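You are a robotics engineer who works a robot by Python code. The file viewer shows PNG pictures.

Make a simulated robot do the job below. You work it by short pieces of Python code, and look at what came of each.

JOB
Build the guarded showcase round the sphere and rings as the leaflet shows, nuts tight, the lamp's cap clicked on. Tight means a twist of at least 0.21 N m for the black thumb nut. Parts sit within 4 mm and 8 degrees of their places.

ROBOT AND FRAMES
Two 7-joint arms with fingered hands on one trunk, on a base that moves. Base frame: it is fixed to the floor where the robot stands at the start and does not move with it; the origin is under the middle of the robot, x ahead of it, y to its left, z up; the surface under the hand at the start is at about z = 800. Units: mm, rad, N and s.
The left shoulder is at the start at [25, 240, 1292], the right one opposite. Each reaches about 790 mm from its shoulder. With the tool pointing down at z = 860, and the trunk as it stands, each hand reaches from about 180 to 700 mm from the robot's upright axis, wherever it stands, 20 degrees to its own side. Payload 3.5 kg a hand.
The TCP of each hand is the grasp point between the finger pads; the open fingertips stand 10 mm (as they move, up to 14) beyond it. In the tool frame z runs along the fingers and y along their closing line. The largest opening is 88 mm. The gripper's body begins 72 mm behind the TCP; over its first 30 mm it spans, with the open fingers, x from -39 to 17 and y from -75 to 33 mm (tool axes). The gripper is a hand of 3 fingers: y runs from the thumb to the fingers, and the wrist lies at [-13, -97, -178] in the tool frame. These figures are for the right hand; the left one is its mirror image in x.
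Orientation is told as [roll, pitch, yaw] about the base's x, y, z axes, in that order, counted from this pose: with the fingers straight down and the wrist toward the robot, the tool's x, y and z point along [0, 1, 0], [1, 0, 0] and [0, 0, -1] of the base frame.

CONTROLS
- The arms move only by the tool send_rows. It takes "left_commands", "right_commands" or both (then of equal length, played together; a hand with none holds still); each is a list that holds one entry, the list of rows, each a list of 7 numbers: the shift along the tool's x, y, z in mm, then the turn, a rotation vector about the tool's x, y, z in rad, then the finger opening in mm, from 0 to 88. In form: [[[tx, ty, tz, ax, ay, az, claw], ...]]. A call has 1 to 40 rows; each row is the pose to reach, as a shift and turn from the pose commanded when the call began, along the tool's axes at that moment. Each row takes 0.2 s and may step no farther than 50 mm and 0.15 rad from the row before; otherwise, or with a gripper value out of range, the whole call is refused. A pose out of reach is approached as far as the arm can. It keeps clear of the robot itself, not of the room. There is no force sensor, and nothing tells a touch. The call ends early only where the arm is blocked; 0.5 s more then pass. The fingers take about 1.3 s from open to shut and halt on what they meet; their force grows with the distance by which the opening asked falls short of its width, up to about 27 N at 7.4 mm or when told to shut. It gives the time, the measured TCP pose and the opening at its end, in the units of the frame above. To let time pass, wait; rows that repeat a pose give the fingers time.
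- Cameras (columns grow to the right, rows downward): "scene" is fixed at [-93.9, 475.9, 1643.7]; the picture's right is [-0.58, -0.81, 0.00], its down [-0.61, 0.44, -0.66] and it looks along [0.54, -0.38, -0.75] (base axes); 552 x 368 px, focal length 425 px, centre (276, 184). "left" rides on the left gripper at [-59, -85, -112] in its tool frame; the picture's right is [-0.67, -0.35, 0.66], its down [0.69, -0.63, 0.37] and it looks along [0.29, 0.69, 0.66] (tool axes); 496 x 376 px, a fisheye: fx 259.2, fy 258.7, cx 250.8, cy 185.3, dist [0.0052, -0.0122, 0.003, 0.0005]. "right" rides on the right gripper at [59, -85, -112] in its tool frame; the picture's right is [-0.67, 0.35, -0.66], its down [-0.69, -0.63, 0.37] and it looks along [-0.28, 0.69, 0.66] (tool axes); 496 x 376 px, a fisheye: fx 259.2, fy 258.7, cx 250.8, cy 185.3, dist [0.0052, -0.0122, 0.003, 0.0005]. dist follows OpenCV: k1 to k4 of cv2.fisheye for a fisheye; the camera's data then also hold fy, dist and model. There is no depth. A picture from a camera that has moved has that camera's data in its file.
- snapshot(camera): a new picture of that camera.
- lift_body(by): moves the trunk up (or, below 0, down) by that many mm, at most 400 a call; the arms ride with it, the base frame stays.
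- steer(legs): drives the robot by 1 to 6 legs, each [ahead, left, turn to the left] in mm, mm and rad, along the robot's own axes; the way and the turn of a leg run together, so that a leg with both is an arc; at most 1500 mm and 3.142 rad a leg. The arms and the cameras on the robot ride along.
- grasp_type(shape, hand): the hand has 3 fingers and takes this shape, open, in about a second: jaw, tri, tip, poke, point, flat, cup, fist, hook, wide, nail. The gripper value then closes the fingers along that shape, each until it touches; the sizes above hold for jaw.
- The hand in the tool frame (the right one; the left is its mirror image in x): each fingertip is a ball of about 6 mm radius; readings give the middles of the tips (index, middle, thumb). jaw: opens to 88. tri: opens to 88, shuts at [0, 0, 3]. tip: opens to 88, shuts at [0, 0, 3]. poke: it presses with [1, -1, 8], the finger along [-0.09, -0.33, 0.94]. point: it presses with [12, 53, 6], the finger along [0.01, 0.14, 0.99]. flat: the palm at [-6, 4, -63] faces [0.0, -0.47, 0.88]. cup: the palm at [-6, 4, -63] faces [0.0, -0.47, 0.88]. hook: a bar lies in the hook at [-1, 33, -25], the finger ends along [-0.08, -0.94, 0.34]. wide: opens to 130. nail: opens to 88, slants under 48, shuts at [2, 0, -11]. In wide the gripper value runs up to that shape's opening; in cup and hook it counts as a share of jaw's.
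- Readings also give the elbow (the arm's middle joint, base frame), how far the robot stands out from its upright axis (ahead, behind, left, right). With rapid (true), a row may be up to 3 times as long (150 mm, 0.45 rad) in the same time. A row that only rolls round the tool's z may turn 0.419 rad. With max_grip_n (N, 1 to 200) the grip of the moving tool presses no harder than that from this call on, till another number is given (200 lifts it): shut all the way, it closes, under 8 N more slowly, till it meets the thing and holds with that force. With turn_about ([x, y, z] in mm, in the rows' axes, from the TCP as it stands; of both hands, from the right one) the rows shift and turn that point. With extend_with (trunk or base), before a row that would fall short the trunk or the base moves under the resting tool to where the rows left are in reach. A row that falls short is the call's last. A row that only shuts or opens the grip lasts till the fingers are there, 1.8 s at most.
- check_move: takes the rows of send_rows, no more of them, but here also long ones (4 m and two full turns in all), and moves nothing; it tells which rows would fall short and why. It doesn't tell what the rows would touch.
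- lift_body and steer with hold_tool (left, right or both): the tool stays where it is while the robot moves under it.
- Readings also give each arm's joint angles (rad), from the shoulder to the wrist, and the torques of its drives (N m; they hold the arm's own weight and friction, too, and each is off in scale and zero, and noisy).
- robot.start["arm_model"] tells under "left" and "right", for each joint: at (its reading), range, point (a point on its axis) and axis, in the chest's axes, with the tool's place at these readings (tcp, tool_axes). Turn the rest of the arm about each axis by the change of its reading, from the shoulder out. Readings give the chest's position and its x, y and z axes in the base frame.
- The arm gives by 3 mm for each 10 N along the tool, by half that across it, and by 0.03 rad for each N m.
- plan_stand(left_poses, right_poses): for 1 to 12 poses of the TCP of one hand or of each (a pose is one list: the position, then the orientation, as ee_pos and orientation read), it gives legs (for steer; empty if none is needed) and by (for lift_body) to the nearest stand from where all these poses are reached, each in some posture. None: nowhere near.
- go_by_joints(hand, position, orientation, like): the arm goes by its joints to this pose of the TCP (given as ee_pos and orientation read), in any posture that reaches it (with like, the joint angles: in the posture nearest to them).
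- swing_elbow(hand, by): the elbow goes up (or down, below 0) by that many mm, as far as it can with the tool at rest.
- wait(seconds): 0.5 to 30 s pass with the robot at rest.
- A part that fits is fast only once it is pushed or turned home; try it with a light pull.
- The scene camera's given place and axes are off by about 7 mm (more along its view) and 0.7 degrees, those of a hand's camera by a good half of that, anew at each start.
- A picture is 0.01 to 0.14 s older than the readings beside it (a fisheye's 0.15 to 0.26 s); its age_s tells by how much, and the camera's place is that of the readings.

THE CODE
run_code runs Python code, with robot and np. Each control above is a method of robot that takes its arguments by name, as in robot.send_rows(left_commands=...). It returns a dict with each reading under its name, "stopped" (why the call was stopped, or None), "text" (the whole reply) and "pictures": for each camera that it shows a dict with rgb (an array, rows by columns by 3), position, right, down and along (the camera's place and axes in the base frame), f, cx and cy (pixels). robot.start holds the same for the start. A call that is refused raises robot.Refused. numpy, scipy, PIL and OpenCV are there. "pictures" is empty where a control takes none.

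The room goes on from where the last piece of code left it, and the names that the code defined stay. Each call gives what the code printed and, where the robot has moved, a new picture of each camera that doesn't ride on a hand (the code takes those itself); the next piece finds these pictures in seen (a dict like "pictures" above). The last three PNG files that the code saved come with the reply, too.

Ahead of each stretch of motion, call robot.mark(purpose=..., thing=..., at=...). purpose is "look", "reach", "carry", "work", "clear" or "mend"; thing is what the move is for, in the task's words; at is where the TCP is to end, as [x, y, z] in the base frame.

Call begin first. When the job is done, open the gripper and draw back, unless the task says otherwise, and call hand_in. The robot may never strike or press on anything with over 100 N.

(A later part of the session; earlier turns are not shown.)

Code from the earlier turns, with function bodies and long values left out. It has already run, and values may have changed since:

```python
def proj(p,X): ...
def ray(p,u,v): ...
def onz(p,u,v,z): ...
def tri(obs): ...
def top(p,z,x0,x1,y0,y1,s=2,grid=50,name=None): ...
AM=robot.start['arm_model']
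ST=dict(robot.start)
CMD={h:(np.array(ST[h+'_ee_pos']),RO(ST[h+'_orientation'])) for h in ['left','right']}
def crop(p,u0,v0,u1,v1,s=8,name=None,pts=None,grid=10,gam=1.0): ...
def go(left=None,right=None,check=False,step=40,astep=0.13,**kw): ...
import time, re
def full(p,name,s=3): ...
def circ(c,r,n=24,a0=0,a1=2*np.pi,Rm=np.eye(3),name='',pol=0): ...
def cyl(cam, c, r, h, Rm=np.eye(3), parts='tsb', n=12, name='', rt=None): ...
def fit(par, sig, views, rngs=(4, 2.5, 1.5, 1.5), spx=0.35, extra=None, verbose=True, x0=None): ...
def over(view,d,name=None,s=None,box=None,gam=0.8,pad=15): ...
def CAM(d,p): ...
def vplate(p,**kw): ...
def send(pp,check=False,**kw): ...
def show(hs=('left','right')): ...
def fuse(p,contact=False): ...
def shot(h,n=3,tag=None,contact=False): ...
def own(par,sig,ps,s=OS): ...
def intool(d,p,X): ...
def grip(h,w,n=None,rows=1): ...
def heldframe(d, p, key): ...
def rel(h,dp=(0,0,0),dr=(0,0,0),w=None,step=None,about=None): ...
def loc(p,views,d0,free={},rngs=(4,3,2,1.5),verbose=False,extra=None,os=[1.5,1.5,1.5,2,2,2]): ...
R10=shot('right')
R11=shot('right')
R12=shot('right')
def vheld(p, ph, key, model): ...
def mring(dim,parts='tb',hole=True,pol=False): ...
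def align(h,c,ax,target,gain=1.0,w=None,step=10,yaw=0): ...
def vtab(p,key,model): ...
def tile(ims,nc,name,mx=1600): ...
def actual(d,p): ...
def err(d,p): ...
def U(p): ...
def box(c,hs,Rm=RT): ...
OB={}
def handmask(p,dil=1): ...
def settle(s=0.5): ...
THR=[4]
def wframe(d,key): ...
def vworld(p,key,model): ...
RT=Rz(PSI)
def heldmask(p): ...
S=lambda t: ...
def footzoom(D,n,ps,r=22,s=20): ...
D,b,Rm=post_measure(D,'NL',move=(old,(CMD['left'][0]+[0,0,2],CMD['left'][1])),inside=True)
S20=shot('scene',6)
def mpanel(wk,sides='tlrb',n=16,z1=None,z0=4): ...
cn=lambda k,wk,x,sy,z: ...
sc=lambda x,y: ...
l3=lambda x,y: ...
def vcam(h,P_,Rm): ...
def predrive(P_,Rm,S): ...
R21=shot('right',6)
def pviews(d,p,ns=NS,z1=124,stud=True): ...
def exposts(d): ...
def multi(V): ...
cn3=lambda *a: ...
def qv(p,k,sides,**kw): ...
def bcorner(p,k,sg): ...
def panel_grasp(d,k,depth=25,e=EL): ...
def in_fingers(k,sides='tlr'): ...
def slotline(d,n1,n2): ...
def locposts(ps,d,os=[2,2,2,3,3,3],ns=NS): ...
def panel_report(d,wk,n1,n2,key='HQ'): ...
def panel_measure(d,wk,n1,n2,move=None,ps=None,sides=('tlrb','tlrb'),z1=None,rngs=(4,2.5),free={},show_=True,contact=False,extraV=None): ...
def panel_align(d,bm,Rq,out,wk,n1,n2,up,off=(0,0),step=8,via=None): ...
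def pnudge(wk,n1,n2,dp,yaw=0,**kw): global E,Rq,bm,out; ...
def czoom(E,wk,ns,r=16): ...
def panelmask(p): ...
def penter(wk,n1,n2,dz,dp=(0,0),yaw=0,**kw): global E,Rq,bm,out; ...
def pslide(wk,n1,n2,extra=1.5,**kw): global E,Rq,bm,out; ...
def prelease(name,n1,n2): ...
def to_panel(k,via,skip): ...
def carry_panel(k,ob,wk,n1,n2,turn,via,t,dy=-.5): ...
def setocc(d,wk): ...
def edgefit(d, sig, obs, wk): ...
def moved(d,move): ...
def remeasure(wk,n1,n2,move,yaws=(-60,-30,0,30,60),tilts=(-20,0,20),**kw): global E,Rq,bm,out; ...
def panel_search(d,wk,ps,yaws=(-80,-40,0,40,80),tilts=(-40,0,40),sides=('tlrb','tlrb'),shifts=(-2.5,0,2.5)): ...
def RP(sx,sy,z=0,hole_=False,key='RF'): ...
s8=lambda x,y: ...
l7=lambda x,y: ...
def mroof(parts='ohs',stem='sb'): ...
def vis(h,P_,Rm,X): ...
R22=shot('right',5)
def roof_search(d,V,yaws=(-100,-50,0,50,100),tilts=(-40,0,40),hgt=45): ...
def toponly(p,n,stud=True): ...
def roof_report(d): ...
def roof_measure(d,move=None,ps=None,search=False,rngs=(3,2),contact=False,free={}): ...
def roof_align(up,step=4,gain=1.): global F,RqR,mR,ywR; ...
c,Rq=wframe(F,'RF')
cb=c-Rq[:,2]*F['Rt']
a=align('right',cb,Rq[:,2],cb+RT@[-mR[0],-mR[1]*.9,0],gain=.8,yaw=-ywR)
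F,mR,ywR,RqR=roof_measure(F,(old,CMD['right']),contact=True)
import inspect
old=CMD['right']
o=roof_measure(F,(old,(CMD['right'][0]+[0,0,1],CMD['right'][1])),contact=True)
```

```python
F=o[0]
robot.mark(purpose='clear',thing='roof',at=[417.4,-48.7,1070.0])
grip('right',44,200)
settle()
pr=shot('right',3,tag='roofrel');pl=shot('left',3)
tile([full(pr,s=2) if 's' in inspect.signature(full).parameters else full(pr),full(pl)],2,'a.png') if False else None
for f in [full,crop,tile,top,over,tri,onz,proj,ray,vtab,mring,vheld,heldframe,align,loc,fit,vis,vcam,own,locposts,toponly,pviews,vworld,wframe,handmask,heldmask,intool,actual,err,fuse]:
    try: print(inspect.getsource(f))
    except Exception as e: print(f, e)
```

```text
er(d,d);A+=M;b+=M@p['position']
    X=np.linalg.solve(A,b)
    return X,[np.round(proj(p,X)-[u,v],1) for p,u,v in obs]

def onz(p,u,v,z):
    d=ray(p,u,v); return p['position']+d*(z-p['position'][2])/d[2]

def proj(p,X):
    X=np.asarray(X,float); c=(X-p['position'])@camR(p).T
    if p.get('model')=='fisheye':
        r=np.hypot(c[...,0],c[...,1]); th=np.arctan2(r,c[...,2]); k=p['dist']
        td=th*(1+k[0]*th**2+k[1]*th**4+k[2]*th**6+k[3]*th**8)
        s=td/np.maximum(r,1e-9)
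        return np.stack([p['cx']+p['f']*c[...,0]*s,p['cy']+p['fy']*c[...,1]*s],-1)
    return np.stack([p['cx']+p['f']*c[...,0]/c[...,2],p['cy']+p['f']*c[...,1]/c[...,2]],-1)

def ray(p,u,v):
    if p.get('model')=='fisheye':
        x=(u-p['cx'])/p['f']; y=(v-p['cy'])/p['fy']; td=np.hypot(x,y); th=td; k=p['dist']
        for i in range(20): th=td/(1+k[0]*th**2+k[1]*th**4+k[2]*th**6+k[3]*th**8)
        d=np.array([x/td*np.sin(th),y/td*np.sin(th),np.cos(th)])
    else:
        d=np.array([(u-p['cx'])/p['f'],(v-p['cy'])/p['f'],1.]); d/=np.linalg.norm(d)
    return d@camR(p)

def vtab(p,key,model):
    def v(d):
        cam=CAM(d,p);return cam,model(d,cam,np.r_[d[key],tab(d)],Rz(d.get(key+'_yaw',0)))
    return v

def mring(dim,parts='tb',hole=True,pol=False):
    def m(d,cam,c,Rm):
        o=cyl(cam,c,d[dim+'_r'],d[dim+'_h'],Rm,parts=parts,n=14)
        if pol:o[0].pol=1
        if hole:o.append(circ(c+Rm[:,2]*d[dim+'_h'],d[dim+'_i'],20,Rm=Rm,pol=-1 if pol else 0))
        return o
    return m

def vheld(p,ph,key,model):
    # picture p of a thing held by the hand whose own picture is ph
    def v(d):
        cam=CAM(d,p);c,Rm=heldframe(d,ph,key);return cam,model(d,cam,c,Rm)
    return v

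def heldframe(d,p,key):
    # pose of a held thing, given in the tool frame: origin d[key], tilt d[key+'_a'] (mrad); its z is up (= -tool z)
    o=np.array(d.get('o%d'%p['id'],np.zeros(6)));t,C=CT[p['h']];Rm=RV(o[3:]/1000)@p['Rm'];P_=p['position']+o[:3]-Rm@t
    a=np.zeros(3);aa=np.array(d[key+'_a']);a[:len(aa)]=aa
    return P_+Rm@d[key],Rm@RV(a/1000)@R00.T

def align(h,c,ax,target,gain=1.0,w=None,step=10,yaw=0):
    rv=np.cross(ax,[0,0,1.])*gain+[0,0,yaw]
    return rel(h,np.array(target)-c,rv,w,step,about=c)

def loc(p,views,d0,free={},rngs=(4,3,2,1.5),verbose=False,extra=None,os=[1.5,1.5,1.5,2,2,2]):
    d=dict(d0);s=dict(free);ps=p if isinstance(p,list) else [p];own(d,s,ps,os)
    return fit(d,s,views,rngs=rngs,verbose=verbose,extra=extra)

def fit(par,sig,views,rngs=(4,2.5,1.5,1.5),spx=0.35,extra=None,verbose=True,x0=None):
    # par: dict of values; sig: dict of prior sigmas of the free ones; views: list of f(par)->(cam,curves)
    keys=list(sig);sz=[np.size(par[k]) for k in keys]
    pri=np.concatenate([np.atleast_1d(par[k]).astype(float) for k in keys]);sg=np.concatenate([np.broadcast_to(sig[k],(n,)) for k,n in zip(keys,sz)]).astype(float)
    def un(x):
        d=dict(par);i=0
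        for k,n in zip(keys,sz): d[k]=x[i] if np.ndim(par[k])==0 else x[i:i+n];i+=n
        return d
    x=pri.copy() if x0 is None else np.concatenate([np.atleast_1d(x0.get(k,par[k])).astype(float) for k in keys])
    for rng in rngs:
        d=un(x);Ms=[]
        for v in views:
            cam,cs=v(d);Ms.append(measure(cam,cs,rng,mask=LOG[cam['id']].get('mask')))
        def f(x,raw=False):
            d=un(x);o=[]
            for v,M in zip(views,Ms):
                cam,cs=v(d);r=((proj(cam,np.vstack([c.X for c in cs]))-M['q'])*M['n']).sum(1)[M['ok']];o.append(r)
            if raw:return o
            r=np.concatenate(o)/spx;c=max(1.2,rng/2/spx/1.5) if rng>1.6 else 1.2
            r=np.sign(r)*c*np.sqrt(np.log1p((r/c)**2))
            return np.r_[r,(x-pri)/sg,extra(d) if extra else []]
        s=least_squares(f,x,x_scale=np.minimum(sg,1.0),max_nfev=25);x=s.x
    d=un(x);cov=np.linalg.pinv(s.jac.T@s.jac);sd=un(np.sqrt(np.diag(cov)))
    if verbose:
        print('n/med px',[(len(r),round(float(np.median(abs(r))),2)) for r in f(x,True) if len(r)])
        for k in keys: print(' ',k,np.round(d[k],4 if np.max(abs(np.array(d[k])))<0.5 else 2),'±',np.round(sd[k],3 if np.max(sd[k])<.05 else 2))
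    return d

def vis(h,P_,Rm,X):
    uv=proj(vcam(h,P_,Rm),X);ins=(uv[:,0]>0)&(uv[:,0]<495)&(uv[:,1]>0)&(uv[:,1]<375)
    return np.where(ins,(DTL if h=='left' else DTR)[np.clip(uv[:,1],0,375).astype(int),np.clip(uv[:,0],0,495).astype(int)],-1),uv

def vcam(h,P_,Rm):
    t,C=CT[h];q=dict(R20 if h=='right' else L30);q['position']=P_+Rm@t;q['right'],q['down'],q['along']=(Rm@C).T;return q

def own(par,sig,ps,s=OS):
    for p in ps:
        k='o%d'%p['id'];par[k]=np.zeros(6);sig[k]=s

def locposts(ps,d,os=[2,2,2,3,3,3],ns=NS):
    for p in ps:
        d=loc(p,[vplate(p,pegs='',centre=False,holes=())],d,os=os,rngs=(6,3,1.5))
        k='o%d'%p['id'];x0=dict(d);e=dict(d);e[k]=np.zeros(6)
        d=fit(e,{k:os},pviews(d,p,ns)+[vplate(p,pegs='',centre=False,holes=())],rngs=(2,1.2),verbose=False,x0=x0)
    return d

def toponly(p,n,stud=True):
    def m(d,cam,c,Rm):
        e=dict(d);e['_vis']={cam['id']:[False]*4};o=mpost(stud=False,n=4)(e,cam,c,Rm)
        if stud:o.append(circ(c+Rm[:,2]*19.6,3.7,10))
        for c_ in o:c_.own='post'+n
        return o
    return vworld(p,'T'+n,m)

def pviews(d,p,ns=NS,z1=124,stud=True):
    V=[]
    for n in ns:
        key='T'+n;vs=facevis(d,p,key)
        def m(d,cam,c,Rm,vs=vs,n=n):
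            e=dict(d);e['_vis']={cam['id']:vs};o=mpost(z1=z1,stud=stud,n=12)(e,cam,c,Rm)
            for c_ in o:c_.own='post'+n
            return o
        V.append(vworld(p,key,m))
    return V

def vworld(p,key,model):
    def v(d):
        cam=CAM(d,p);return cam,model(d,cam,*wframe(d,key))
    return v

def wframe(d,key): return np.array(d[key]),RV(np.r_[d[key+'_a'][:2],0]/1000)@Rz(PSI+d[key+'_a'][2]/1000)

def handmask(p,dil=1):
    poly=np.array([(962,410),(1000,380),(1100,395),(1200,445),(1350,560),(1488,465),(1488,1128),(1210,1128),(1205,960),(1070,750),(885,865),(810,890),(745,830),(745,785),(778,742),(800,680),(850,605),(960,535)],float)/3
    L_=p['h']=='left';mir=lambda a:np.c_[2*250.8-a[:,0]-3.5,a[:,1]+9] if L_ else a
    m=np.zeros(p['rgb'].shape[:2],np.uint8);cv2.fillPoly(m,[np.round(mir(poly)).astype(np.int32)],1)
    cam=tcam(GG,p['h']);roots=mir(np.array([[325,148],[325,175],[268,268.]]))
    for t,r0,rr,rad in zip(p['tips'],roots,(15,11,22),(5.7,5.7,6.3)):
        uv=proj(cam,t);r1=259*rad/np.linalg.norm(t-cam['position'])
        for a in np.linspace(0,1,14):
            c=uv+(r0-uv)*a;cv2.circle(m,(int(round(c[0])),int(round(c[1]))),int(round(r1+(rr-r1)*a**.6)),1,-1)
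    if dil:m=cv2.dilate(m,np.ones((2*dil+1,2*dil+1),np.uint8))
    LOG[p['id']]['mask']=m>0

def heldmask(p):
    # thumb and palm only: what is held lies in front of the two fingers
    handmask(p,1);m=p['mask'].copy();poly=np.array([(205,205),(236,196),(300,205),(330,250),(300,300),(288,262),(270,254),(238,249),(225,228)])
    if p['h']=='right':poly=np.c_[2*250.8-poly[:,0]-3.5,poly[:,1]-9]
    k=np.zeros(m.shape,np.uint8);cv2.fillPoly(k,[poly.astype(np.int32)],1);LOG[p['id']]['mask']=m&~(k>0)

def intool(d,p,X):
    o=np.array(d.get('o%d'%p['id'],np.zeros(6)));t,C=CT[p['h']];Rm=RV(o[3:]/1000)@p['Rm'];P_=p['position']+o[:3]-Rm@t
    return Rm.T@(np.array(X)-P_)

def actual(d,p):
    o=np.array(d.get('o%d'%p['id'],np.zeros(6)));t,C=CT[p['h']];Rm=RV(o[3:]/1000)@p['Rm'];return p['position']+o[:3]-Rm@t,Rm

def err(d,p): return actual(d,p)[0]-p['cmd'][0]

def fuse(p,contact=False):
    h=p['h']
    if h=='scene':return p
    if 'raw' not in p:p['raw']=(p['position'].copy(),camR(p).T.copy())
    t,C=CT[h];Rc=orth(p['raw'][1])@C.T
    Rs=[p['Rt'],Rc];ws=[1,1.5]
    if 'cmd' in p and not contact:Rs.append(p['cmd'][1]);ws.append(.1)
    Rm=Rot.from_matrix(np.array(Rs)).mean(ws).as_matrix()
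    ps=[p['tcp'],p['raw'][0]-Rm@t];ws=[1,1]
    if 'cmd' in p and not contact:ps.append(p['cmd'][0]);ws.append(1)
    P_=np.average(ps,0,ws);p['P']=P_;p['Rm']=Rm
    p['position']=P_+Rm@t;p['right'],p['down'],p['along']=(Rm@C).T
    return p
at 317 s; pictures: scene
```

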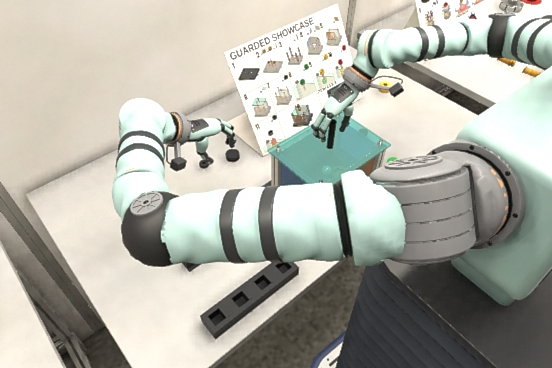

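```python
show()
```

```text
t 317.4
left cmd [ 500.  195. 1025.] [ 0.   -0.28 -1.47] read-cmd [ 0.1  0.6 -1.1] [3. 4. 3.] fk-cmd [-3.48  0.63  1.06] w 43.4 
   elb [226.2, 417.4, 1230.2] q [0.958, 1.058, -1.052, 1.328, 2.679, -1.253, -1.079] tau [19.1, 5.77, 5.76, 0.45, 0.51, 0.17, -0.21]
right cmd [ 417.43  -48.68 1010.21] [-0.03 -0.03  1.51] read-cmd [0.47 1.28 1.29] [1. 2. 1.] fk-cmd [-2.21 -0.31  2.49] w 43.5 
   elb [304.7, -416.6, 1182.7] q [0.976, 0.74, -1.058, 1.869, 1.637, -1.133, 0.023] tau [11.06, 4.62, 5.53, 2.12, 0.05, 0.38, 0.06]
at 317 s; pictures: none, as the robot has not moved
```

```python
tile([crop(pr,0,0,496,376,2,grid=0),crop(pl,0,0,496,376,2,grid=0)],2,'a.png',mx=1984)
tile([crop(R22,0,0,496,376,2,grid=0),crop(R21,0,0,496,376,2,grid=0)],2,'b.png',mx=1984)
tile([crop(R10,0,0,496,376,2,grid=0),crop(R11,0,0,496,376,2,grid=0),crop(R12,0,0,496,376,2,grid=0),crop(S20,0,0,552,368,2,grid=0)],2,'c.png',mx=1984)
print({k:v for k,v in F.items() if not k.startswith('o') and not k.startswith('_')})
```

```text
{'B': array([418.56, -47.97, 829.11]), 'psi': np.float64(0.09176820380286002), 'ba': np.float64(135.05063247946484), 'bb': np.float64(105.14603024775933), 'hy': np.float64(100.04593267428608), 'hx': np.float64(70.16483663323227), 'hs': np.float64(12.150037216011212), 'rc': np.float64(12.33075063028817), 'py': np.float64(51.937094354086), 'rs': np.float64(6.218864961138368), 'rb': np.float64(11.141049451574066), 'ph': np.float64(10.649625150524628), 'bh': np.float64(29.786431743805036), 'mleft': array([ 0.6 , -2.4 ,  1.95,  0.41, -4.53, -1.47]), 'mright': array([ 2.42,  2.04,  2.07, -4.55, -4.63,  5.49]), 'mscene': array([  1.87,   1.99, -18.08,   6.35,   1.61,  -0.51]), 'Pa': np.float64(11.867975417134152), 'Psw': np.float64(2.101600654426458), 'PL':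 np.float64(154.8226338143784), 'Sr': np.float64(3.7611952567338642), 'Sh': np.float64(19.754216162165623), 'P4': array([286.68, 198.89, 957.72]), 'P4_a': array([-126.24,  -13.59,   -7.69]), 'P3': array([280.62, 241.32, 958.31]), 'P3_a': array([  3.4 ,  -2.88, -10.56]), 'P2': array([275.01, 301.42, 958.31]), 'P2_a': array([ 2.54, -2.21, -4.76]), 'P1': array([269.43, 361.29, 958.32]), 'P1_a': array([ 1.59, -1.9 ,  2.71]), 'HP': array([340.05,  43.64, 959.04]), 'HP_a': array([ 9.67,  1.93, -6.82]), 'Wb': np.float64(125.45434173270927), 'Wo': np.float64(185.1906640579589), 'Hh': np.float64(128.0109397123944), 'Tt': np.float64(3.014870461399795), 'Q1': array([434.66, 306.76, 932.53]), 'Q1_a': array([-3.53, 22.22, -3.18]), 'Q2': array([483.99, 311.25, 933.08]), 'Q2_a': array([-4.2 , 19.74, -5.37]), 'Q3': array([533.08, 315.74, 933.33]), 'Q3_a': array([-1.59, 19.86,  0.8 ]), 'Q4': array([583.5, 320.2, 933. ]), 'Q4_a': array([-2., 25.,  0.]), 'TFR': array([ 497.4 , -141.63,  959.5 ]), 'TFR_a': array([ 3.03, -2.18, -8.73]), 'TNR': array([ 358.22, -154.56,  958.6 ]), 'TNR_a': array([ 2.41, -1.  , 15.6 ]), 'TFL': array([478.97,  57.47, 959.3 ]), 'TFL_a': array([ 1.28,  1.12, 11.34]), 'TNL': array([339.84,  44.38, 958.46]), 'TNL_a': array([ 3.11,  0.1 , -7.26]), 'HQ': array([349.21, -54.97, 957.19]), 'HQ_a': array([ 3.64, -1.14,  5.33]), 'RF': array([419.29, -48.74, 964.99]), 'RF_a': array([ 4.01, -2.64,  0.13]), 'RA': np.float64(88.0554779956706), 'RB': np.float64(118.10772985217451), 'Rt': 5.9, 'Rh': np.float64(5.161506869343612), 'Rr': np.float64(7.680272443216885), 'Rs': np.float64(77.77697276994574), 'Rx': np.float64(69.84021221644319), 'Ry': np.float64(100.11920903452032)}
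at 317 s; pictures: a.png, b.png, c.png
```

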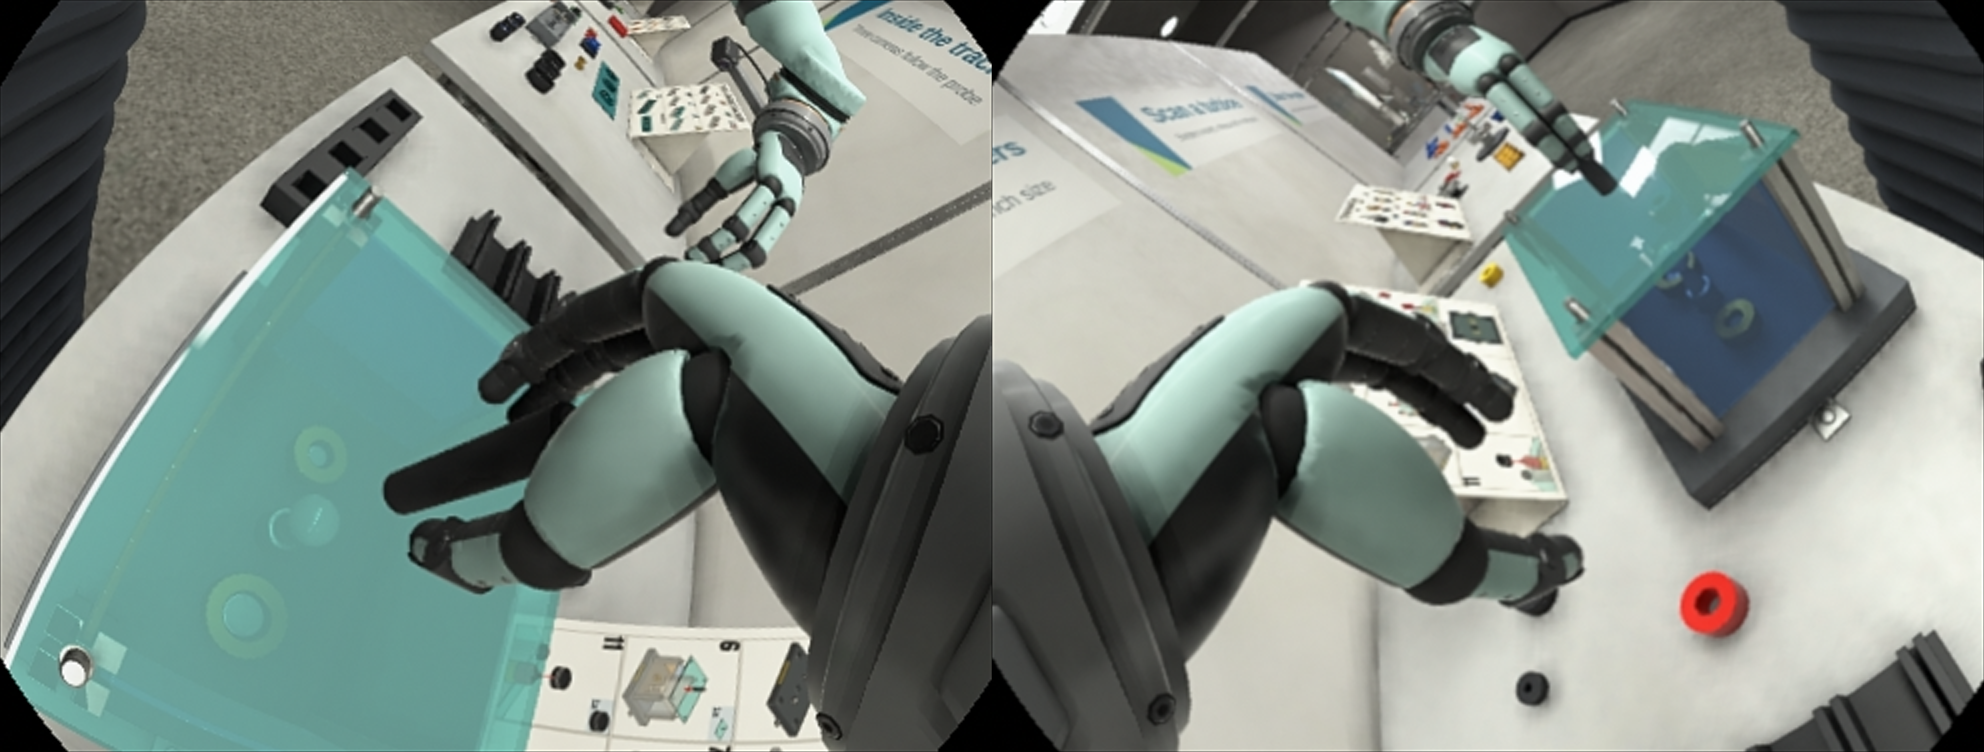

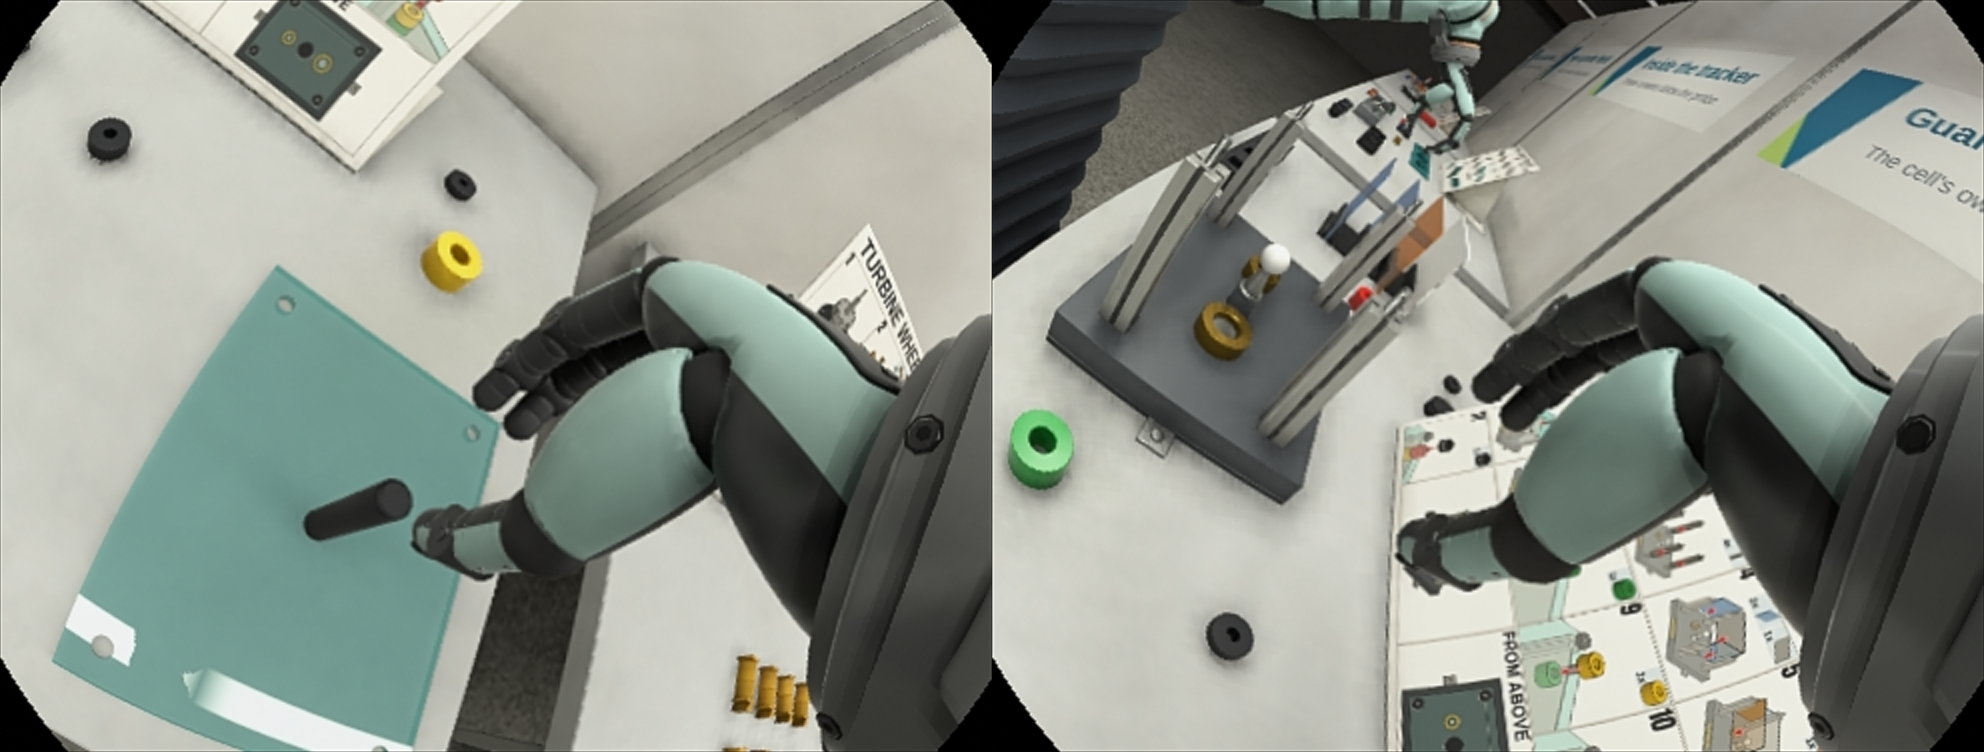

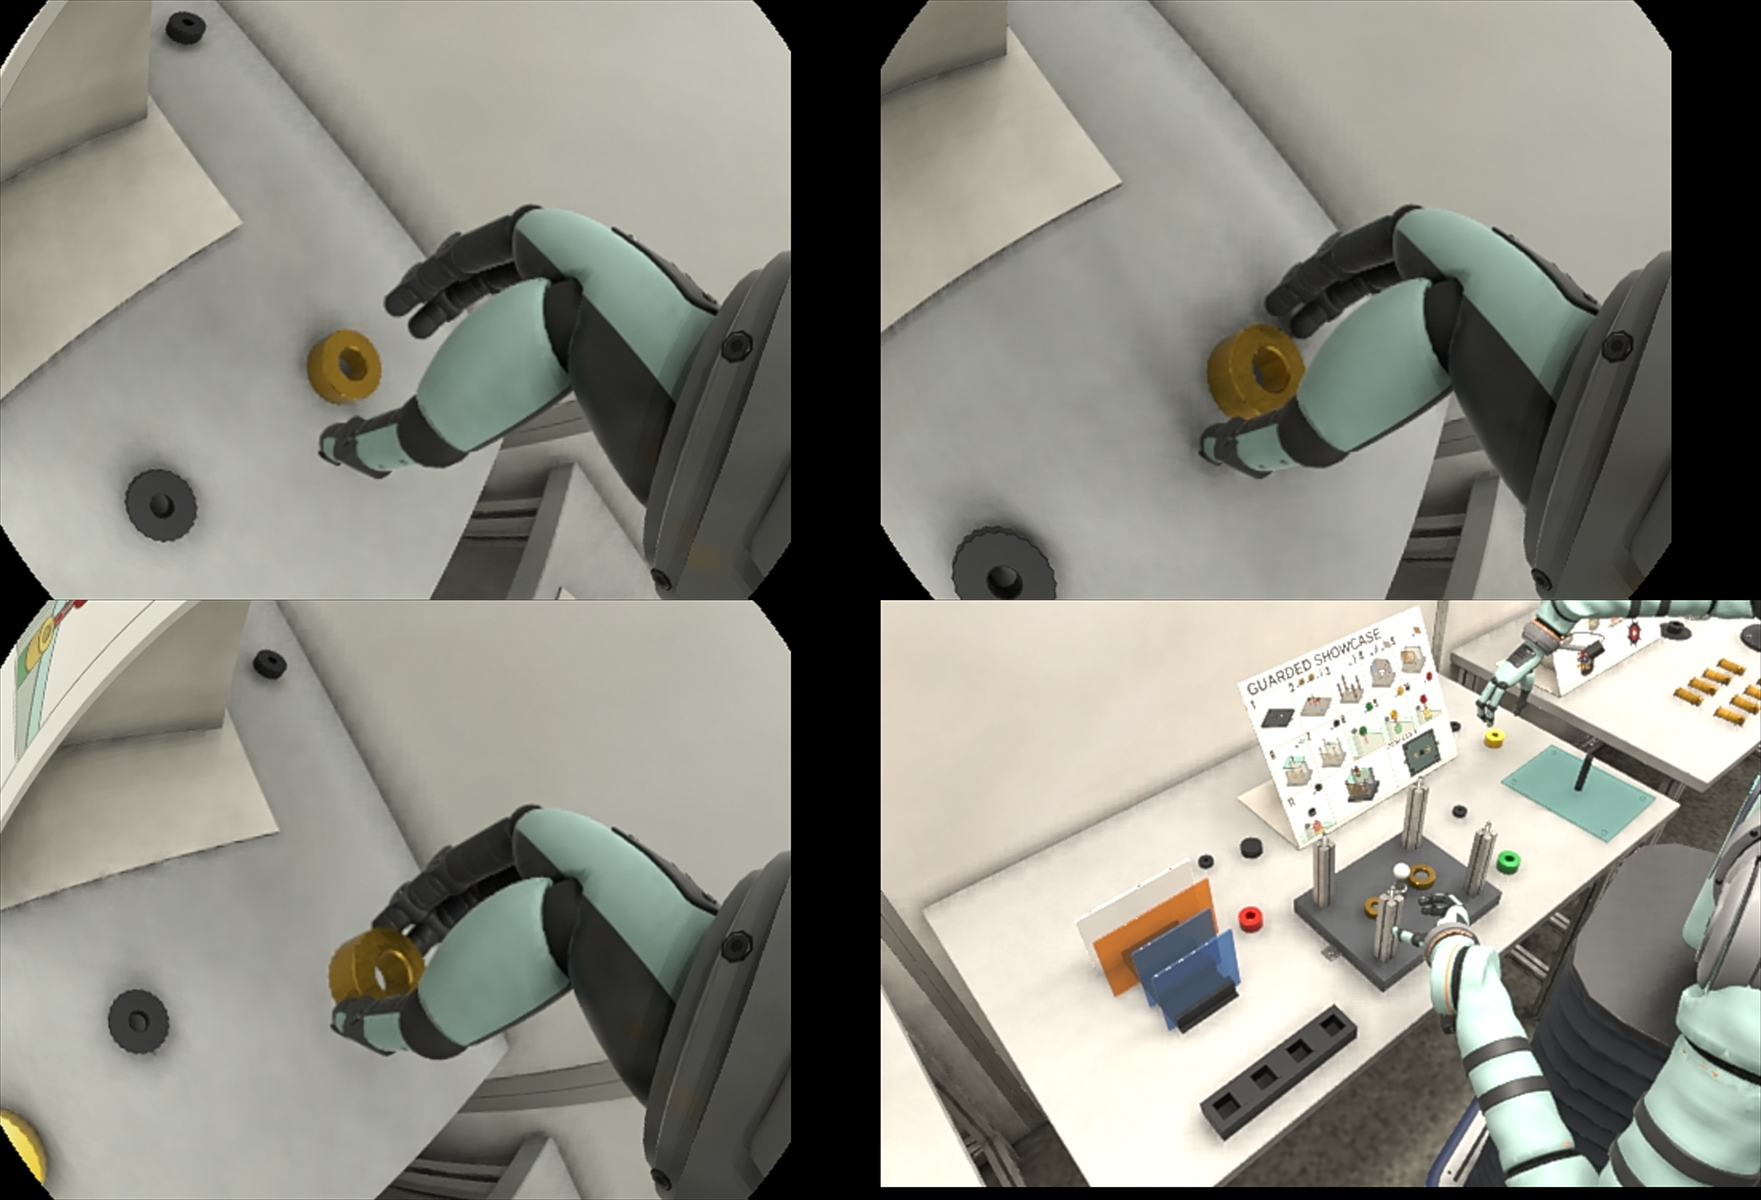

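```python
c,Rq=wframe(F,'RF')
OB['roof']=box(c-[0,0,3],[88,118,3]);OB['stem']=box(c+[0,0,39],[8,8,39])
for n in ('FR','NR','FL','NL'):OB['stud'+n]=box(F['T'+n]+[0,0,13],[4,4,7])
print({k:(np.round(U(v[0])),v[1]) for k,v in OB.items()})
ims=[]
for p,X in [(R10,[739.3,-474.5,805]),(R11,[739.3,-474.5,805]),(R12,[739.3,-474.5,805]),(R21,[535,-292,805]),(R22,[535,-292,805]),(R22,[739.3,-474.5,805]),(R10,[890,-239,805]),(R12,[890,-239,805])]:
    uv=proj(CAM(F,p),X);hs=max(16,259*22/np.linalg.norm(p['position']-X));ims.append(crop(p,uv[0]-hs,uv[1]-hs,uv[0]+hs,uv[1]+hs,200/hs,gam=0.6))
tile(ims,4,'a.png')
print(AM['right']['range']); print(ST['chest position'],ST['chest axes'],ST['stands out'])
print([k for k in D if k.startswith('o')][:50])
```

```text
{'leaflet': (array([ 694., -259.,  937.]), array([  4., 211., 150.])), 'table': (array([580., -68., 780.]), array([340., 610.,  20.])), 'wall': (array([ 970.,    3., 1000.]), array([  50., 2000., 1000.])), 'plate': (array([412., -87., 815.]), array([105., 135.,  15.])), 'sphere': (array([412., -87., 865.]), array([12., 12., 37.])), 'postFR': (array([ 483., -186.,  904.]), array([13., 13., 76.])), 'postNR': (array([ 342., -186.,  904.]), array([13., 13., 76.])), 'postFL': (array([483.,  14., 904.]), array([13., 13., 76.])), 'rack': (array([302., 245., 814.]), array([ 26. , 122. ,  14.5])), 'postNL': (array([342.,  14., 904.]), array([13., 13., 76.])), 'sideR': (array([ 412., -187.,  893.]), array([70.01,  2.  , 64.  ])), 'sideL': (array([412.,  13., 893.]), array([69.88,  2.  , 64.  ])), 'rear': (array([482., -87., 893.]), array([99.98,  2.  , 64.  ])), 'front': (array([343., -87., 893.]), array([99.89,  2.  , 64.  ])), 'roof': (array([413., -87., 962.]), array([ 88., 118.,   3.])), 'stem': (array([ 413.,  -87., 1004.]), array([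 8.,  8., 39.])), 'studFR': (array([ 482., -187.,  973.]), array([4., 4., 7.])), 'studNR': (array([ 343., -187.,  972.]), array([4., 4., 7.])), 'studFL': (array([482.,  13., 972.]), array([4., 4., 7.])), 'studNL': (array([342.,  13., 971.]), array([4., 4., 7.]))}
[[-1.15192, 2.96706], [-0.40143, 2.56563], [-2.56563, 2.56563], [0.03491, 2.51327], [-2.86234, 2.86234], [-2.86234, 2.86234], [-3.00197, 3.00197]]
[-6.0, -49.9, 1289.9] [[0.9984, 0.0503, -0.0257], [-0.0503, 0.9987, -0.0007], [0.0256, 0.002, 0.9997]] [555.0, 246.0, 520.0, 446.0]
['o2', 'o3', 'o1', 'o56', 'o55', 'o50', 'o53', 'o17', 'o30', 'o15', 'o23', 'o59', 'o60', 'o61', 'o62', 'o63', 'o64', 'o65', 'o66', 'o67', 'o68', 'o69', 'o70', 'o71', 'o72', 'o73', 'o74', 'o76', 'o77', 'o78', 'o79', 'o80', 'o81', 'o82', 'o83', 'o84', 'o85', 'o86', 'o87', 'o88', 'o89', 'o90', 'o91', 'o92', 'o93', 'o94', 'o95', 'o96', 'o97', 'o98']
at 317 s; pictures: a.png
```

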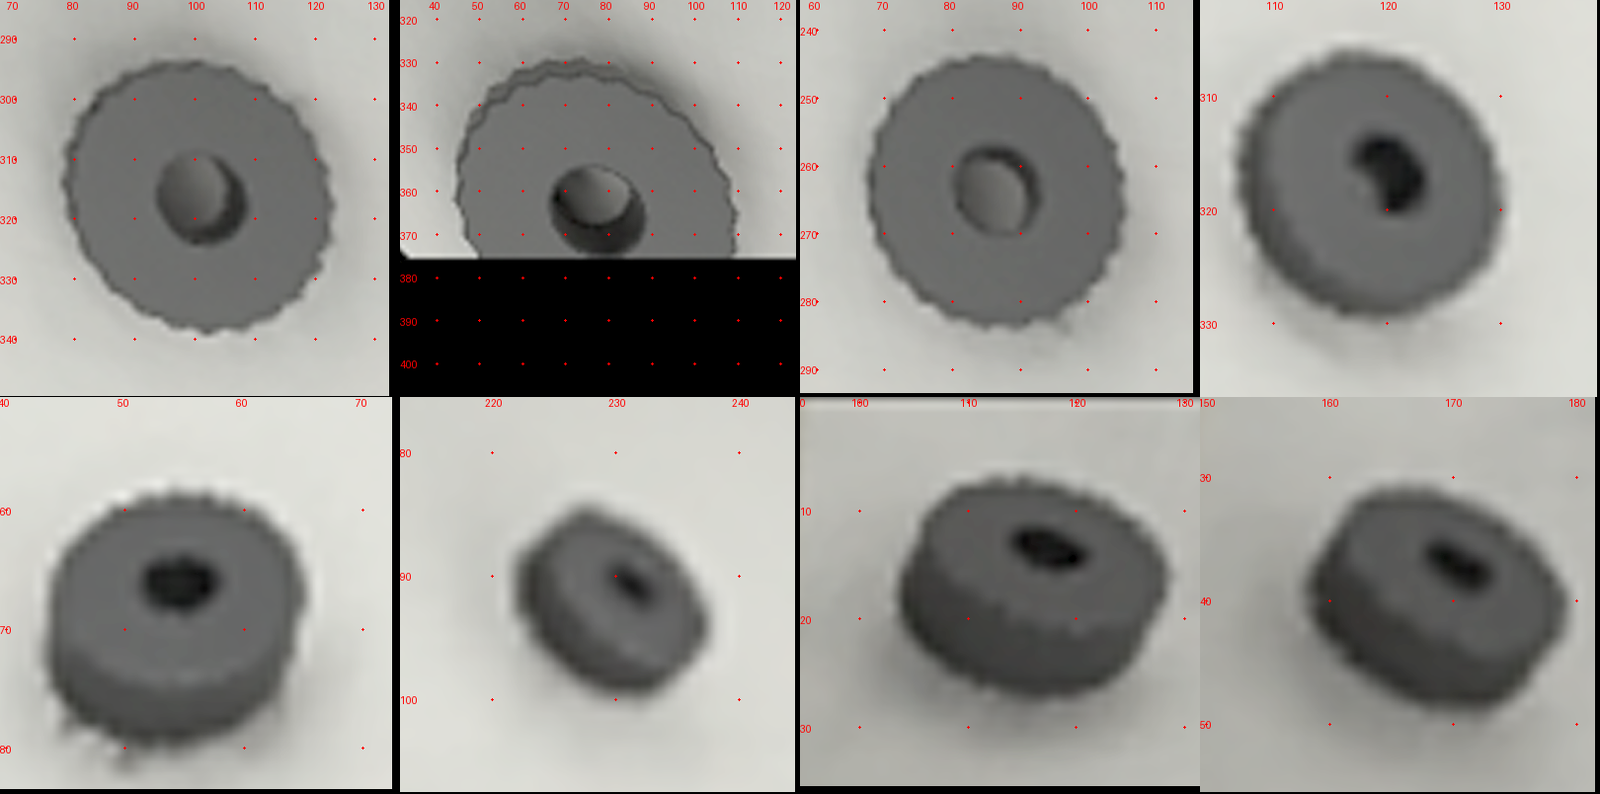

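```python
def mnut(dim='N',parts='fsb',hole=True):
    def m(d,cam,c,Rm):
        o=cyl(cam,c,d[dim+'_r'],d[dim+'_h'],Rm,parts=parts,n=14)
        if hole:o.append(circ(c+Rm[:,2]*d[dim+'_h'],d[dim+'_i'],16,Rm=Rm))
        return o
    return m
NN=dict(F);NN.update(N1=np.array([689,161.8]),N2=np.array([535,-292.]),N3=np.array([739.3,-474.5]),N4=np.array([890,-239.]),N_r=13.75,N_h=11.4,N_i=4.5,
  TG=np.array([383,-267.]),TY=np.array([648,-495.]),TR=np.array([529,168.]),T_r=20.,T_h=24.,T_i=8.5,CP=np.array([672,79.1]),C_r=19.8,C_h=15.6,C_i=1)
V=[vtab(R10,'N3',mnut(parts='t')),vtab(R12,'N3',mnut(parts='t')),vtab(R22,'N3',mnut()),vtab(R21,'N2',mnut()),vtab(R22,'N2',mnut()),vtab(R10,'N4',mnut()),vtab(R12,'N4',mnut()),
   vtab(R21,'TG',mnut('T','tsb')),vtab(R22,'TY',mnut('T','tsb')),vtab(pl,'TR',mnut('T','tsb')),vtab(pl,'N1',mnut())]
s=dict(N1=3,N2=3,N3=3,N4=3,N_r=1,N_h=1,N_i=1,TG=3,TY=3,TR=3,T_r=2,T_h=3,T_i=1);own(NN,s,[R10,R12,R21,R22,pl],[1,1,1,2,2,2])
THR[0]=4
NN=fit(NN,s,V,rngs=(4,3,2,1.5))
tile([over(v,NN,pad=5,s=9) for v in V],4,'a.png')
```

```text
n/med px [(43, 0.3), (44, 0.31), (58, 0.14), (56, 0.08), (58, 0.11), (58, 0.1), (58, 0.13), (71, 0.14), (26, 0.48), (71, 0.09), (58, 0.19)]
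  N1 [692.79 158.26] ± [1.31 1.18]
  N2 [ 529.74 -290.69] ± [0.62 0.66]
  N3 [ 739.71 -473.47] ± [0.63 0.56]
  N4 [ 893.75 -238.44] ± [0.91 0.94]
  N_r 13.85 ± 0.043
  N_h 8.95 ± 0.13
  N_i 4.36 ± 0.06
  TG [ 379.53 -265.32] ± [0.69 0.75]
  TY [ 649.65 -494.94] ± [0.7  0.57]
  TR [529.5  166.24] ± [1.04 1.08]
  T_r 19.39 ± 0.08
  T_h 21.59 ± 0.28
  T_i 8.58 ± 0.09
  o20 [ 0.32 -0.58 -2.13  1.5  -0.99 -0.59] ± [0.64 0.59 0.53 1.65 1.82 1.43]
  o22 [ 1.24 -0.04 -2.13 -0.28 -0.53  0.88] ± [0.64 0.59 0.62 1.66 1.82 1.43]
  o189 [-0.41  0.09 -0.61 -0.28  0.35  0.33] ± [0.7  0.72 0.73 1.75 1.75 1.94]
  o245 [-0.83  0.01 -0.84  0.77  2.56 -0.68] ± [0.77 0.71 0.7  1.72 1.5  1.66]
  o258 [-0.48  0.59  0.73  0.36 -0.33  0.23] ± [0.92 0.92 0.8  1.87 1.81 1.96]
at 317 s; pictures: a.png
```

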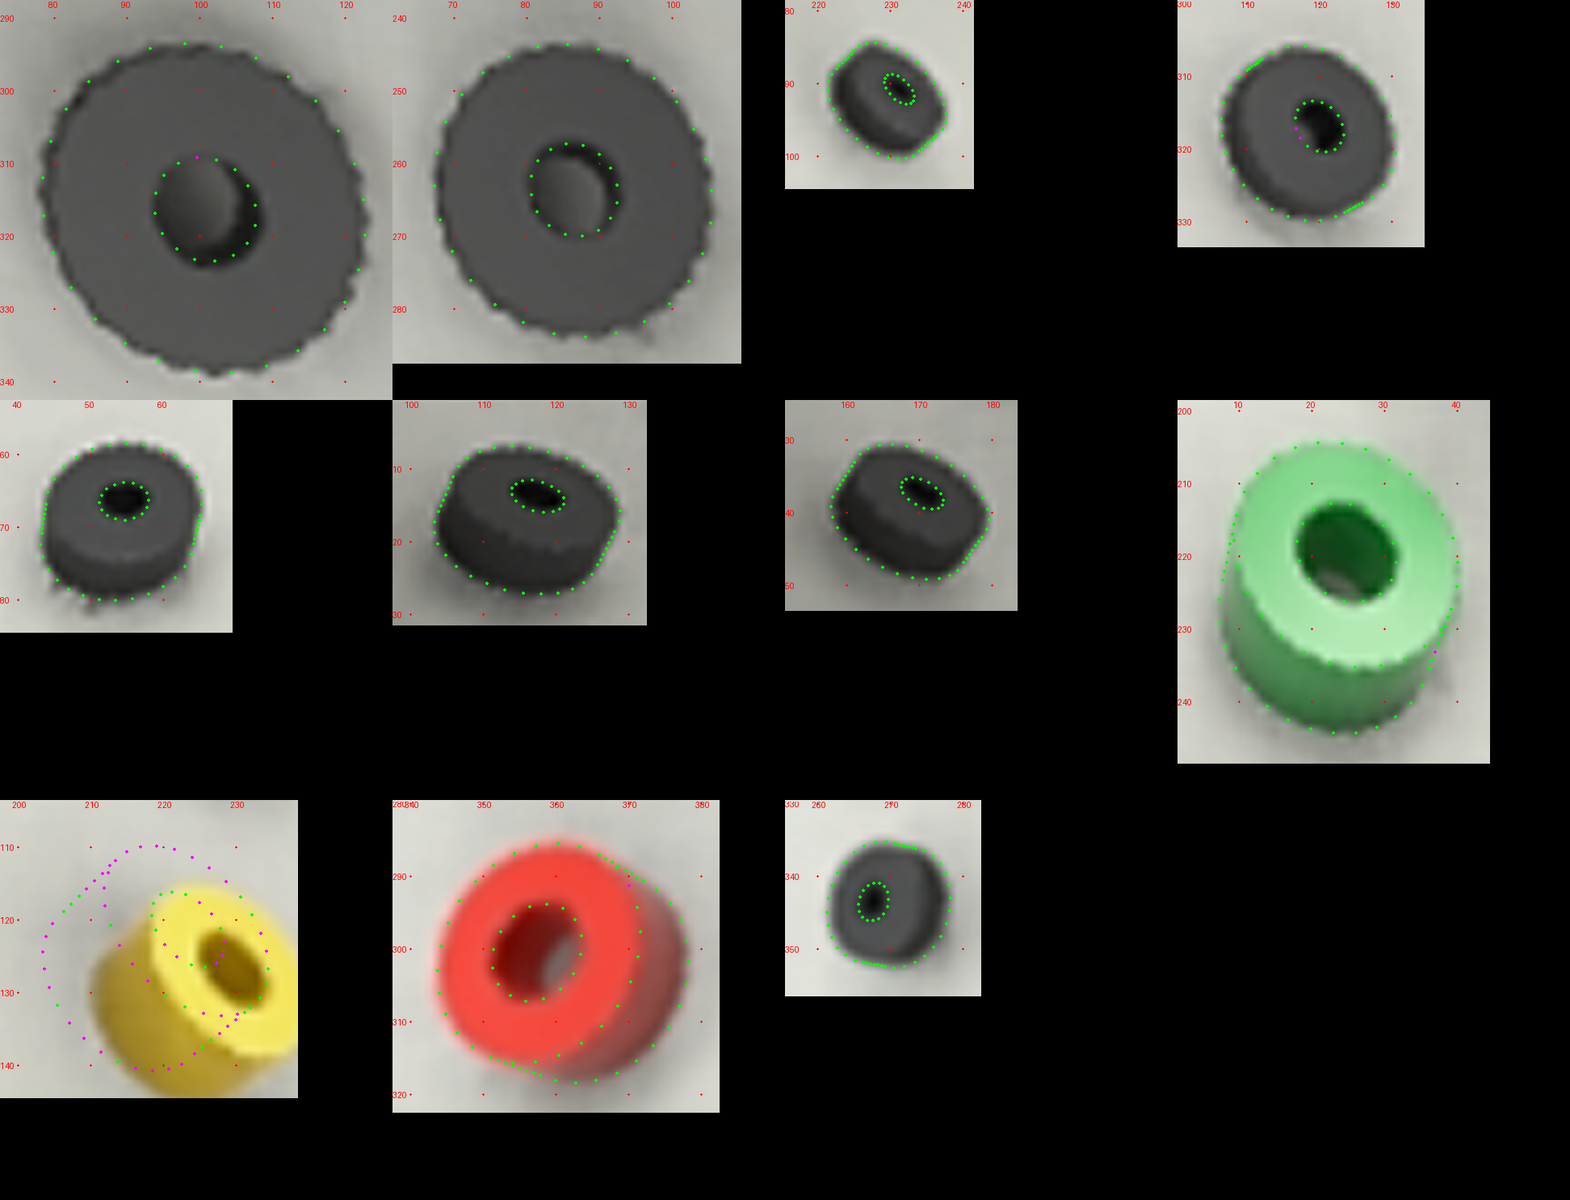

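```python
NN['TY']=onz(CAM(NN,R22),229.3,126.7,799.3+21.6)[:2]
V=[vtab(R10,'N3',mnut(parts='t')),vtab(R12,'N3',mnut(parts='t')),vtab(R22,'N3',mnut(parts='tsb')),vtab(R21,'N2',mnut()),vtab(R22,'N2',mnut(parts='tsb')),vtab(R10,'N4',mnut(parts='tsb')),vtab(R12,'N4',mnut(parts='tsb')),
   vtab(R21,'TG',mnut('T','tsb')),vtab(R22,'TY',mnut('T','tsb')),vtab(pl,'TR',mnut('T','tsb')),vtab(pl,'N1',mnut()),vplate(R21,pegs='',centre=False,holes=()),vplate(pl,pegs='',centre=False,holes=())]
x0=dict(NN);s=dict(N1=3,N2=3,N3=3,N4=3,N_r=1,N_h=1,N_i=1,TG=3,TY=3,TR=3,T_r=2,T_h=3,T_i=1);own(NN,s,[R10,R12,R21,R22,pl],[1,1,1,2,2,2])
NN=fit(NN,s,V,rngs=(2,1.5,1.2),x0=x0)
tile([over(v,NN,pad=5,s=9) for v in V[:11]],4,'a.png')
# leaflet picture with the nut step
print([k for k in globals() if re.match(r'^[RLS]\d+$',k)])
```

```text
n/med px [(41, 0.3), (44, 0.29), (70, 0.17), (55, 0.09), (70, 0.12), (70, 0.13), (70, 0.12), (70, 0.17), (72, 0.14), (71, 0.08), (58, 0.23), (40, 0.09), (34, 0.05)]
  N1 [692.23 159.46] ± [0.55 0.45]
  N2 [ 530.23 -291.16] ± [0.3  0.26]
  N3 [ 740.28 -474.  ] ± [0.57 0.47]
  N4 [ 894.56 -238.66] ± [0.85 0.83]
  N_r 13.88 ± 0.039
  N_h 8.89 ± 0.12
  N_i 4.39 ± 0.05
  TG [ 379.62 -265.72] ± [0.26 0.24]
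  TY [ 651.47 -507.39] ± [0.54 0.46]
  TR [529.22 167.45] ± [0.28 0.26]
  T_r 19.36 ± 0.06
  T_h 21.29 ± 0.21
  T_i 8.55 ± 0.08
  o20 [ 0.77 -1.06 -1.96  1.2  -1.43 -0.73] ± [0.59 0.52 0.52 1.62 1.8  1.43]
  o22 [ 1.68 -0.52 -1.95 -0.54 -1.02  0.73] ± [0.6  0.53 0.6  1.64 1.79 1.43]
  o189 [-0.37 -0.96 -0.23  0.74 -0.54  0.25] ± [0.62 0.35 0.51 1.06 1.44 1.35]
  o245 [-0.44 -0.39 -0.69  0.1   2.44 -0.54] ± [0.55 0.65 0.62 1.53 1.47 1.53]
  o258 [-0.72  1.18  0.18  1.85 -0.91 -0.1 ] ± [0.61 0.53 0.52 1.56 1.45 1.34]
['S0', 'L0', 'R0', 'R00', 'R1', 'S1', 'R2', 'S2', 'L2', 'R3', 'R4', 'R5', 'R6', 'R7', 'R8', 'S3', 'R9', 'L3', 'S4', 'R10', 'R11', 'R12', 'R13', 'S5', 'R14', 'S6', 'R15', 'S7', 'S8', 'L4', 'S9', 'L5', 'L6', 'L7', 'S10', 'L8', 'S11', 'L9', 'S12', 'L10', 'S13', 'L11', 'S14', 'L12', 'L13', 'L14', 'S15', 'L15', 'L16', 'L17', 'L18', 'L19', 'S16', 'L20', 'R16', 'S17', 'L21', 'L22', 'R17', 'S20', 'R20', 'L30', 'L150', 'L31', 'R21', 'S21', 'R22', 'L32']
at 317 s; pictures: a.png
```

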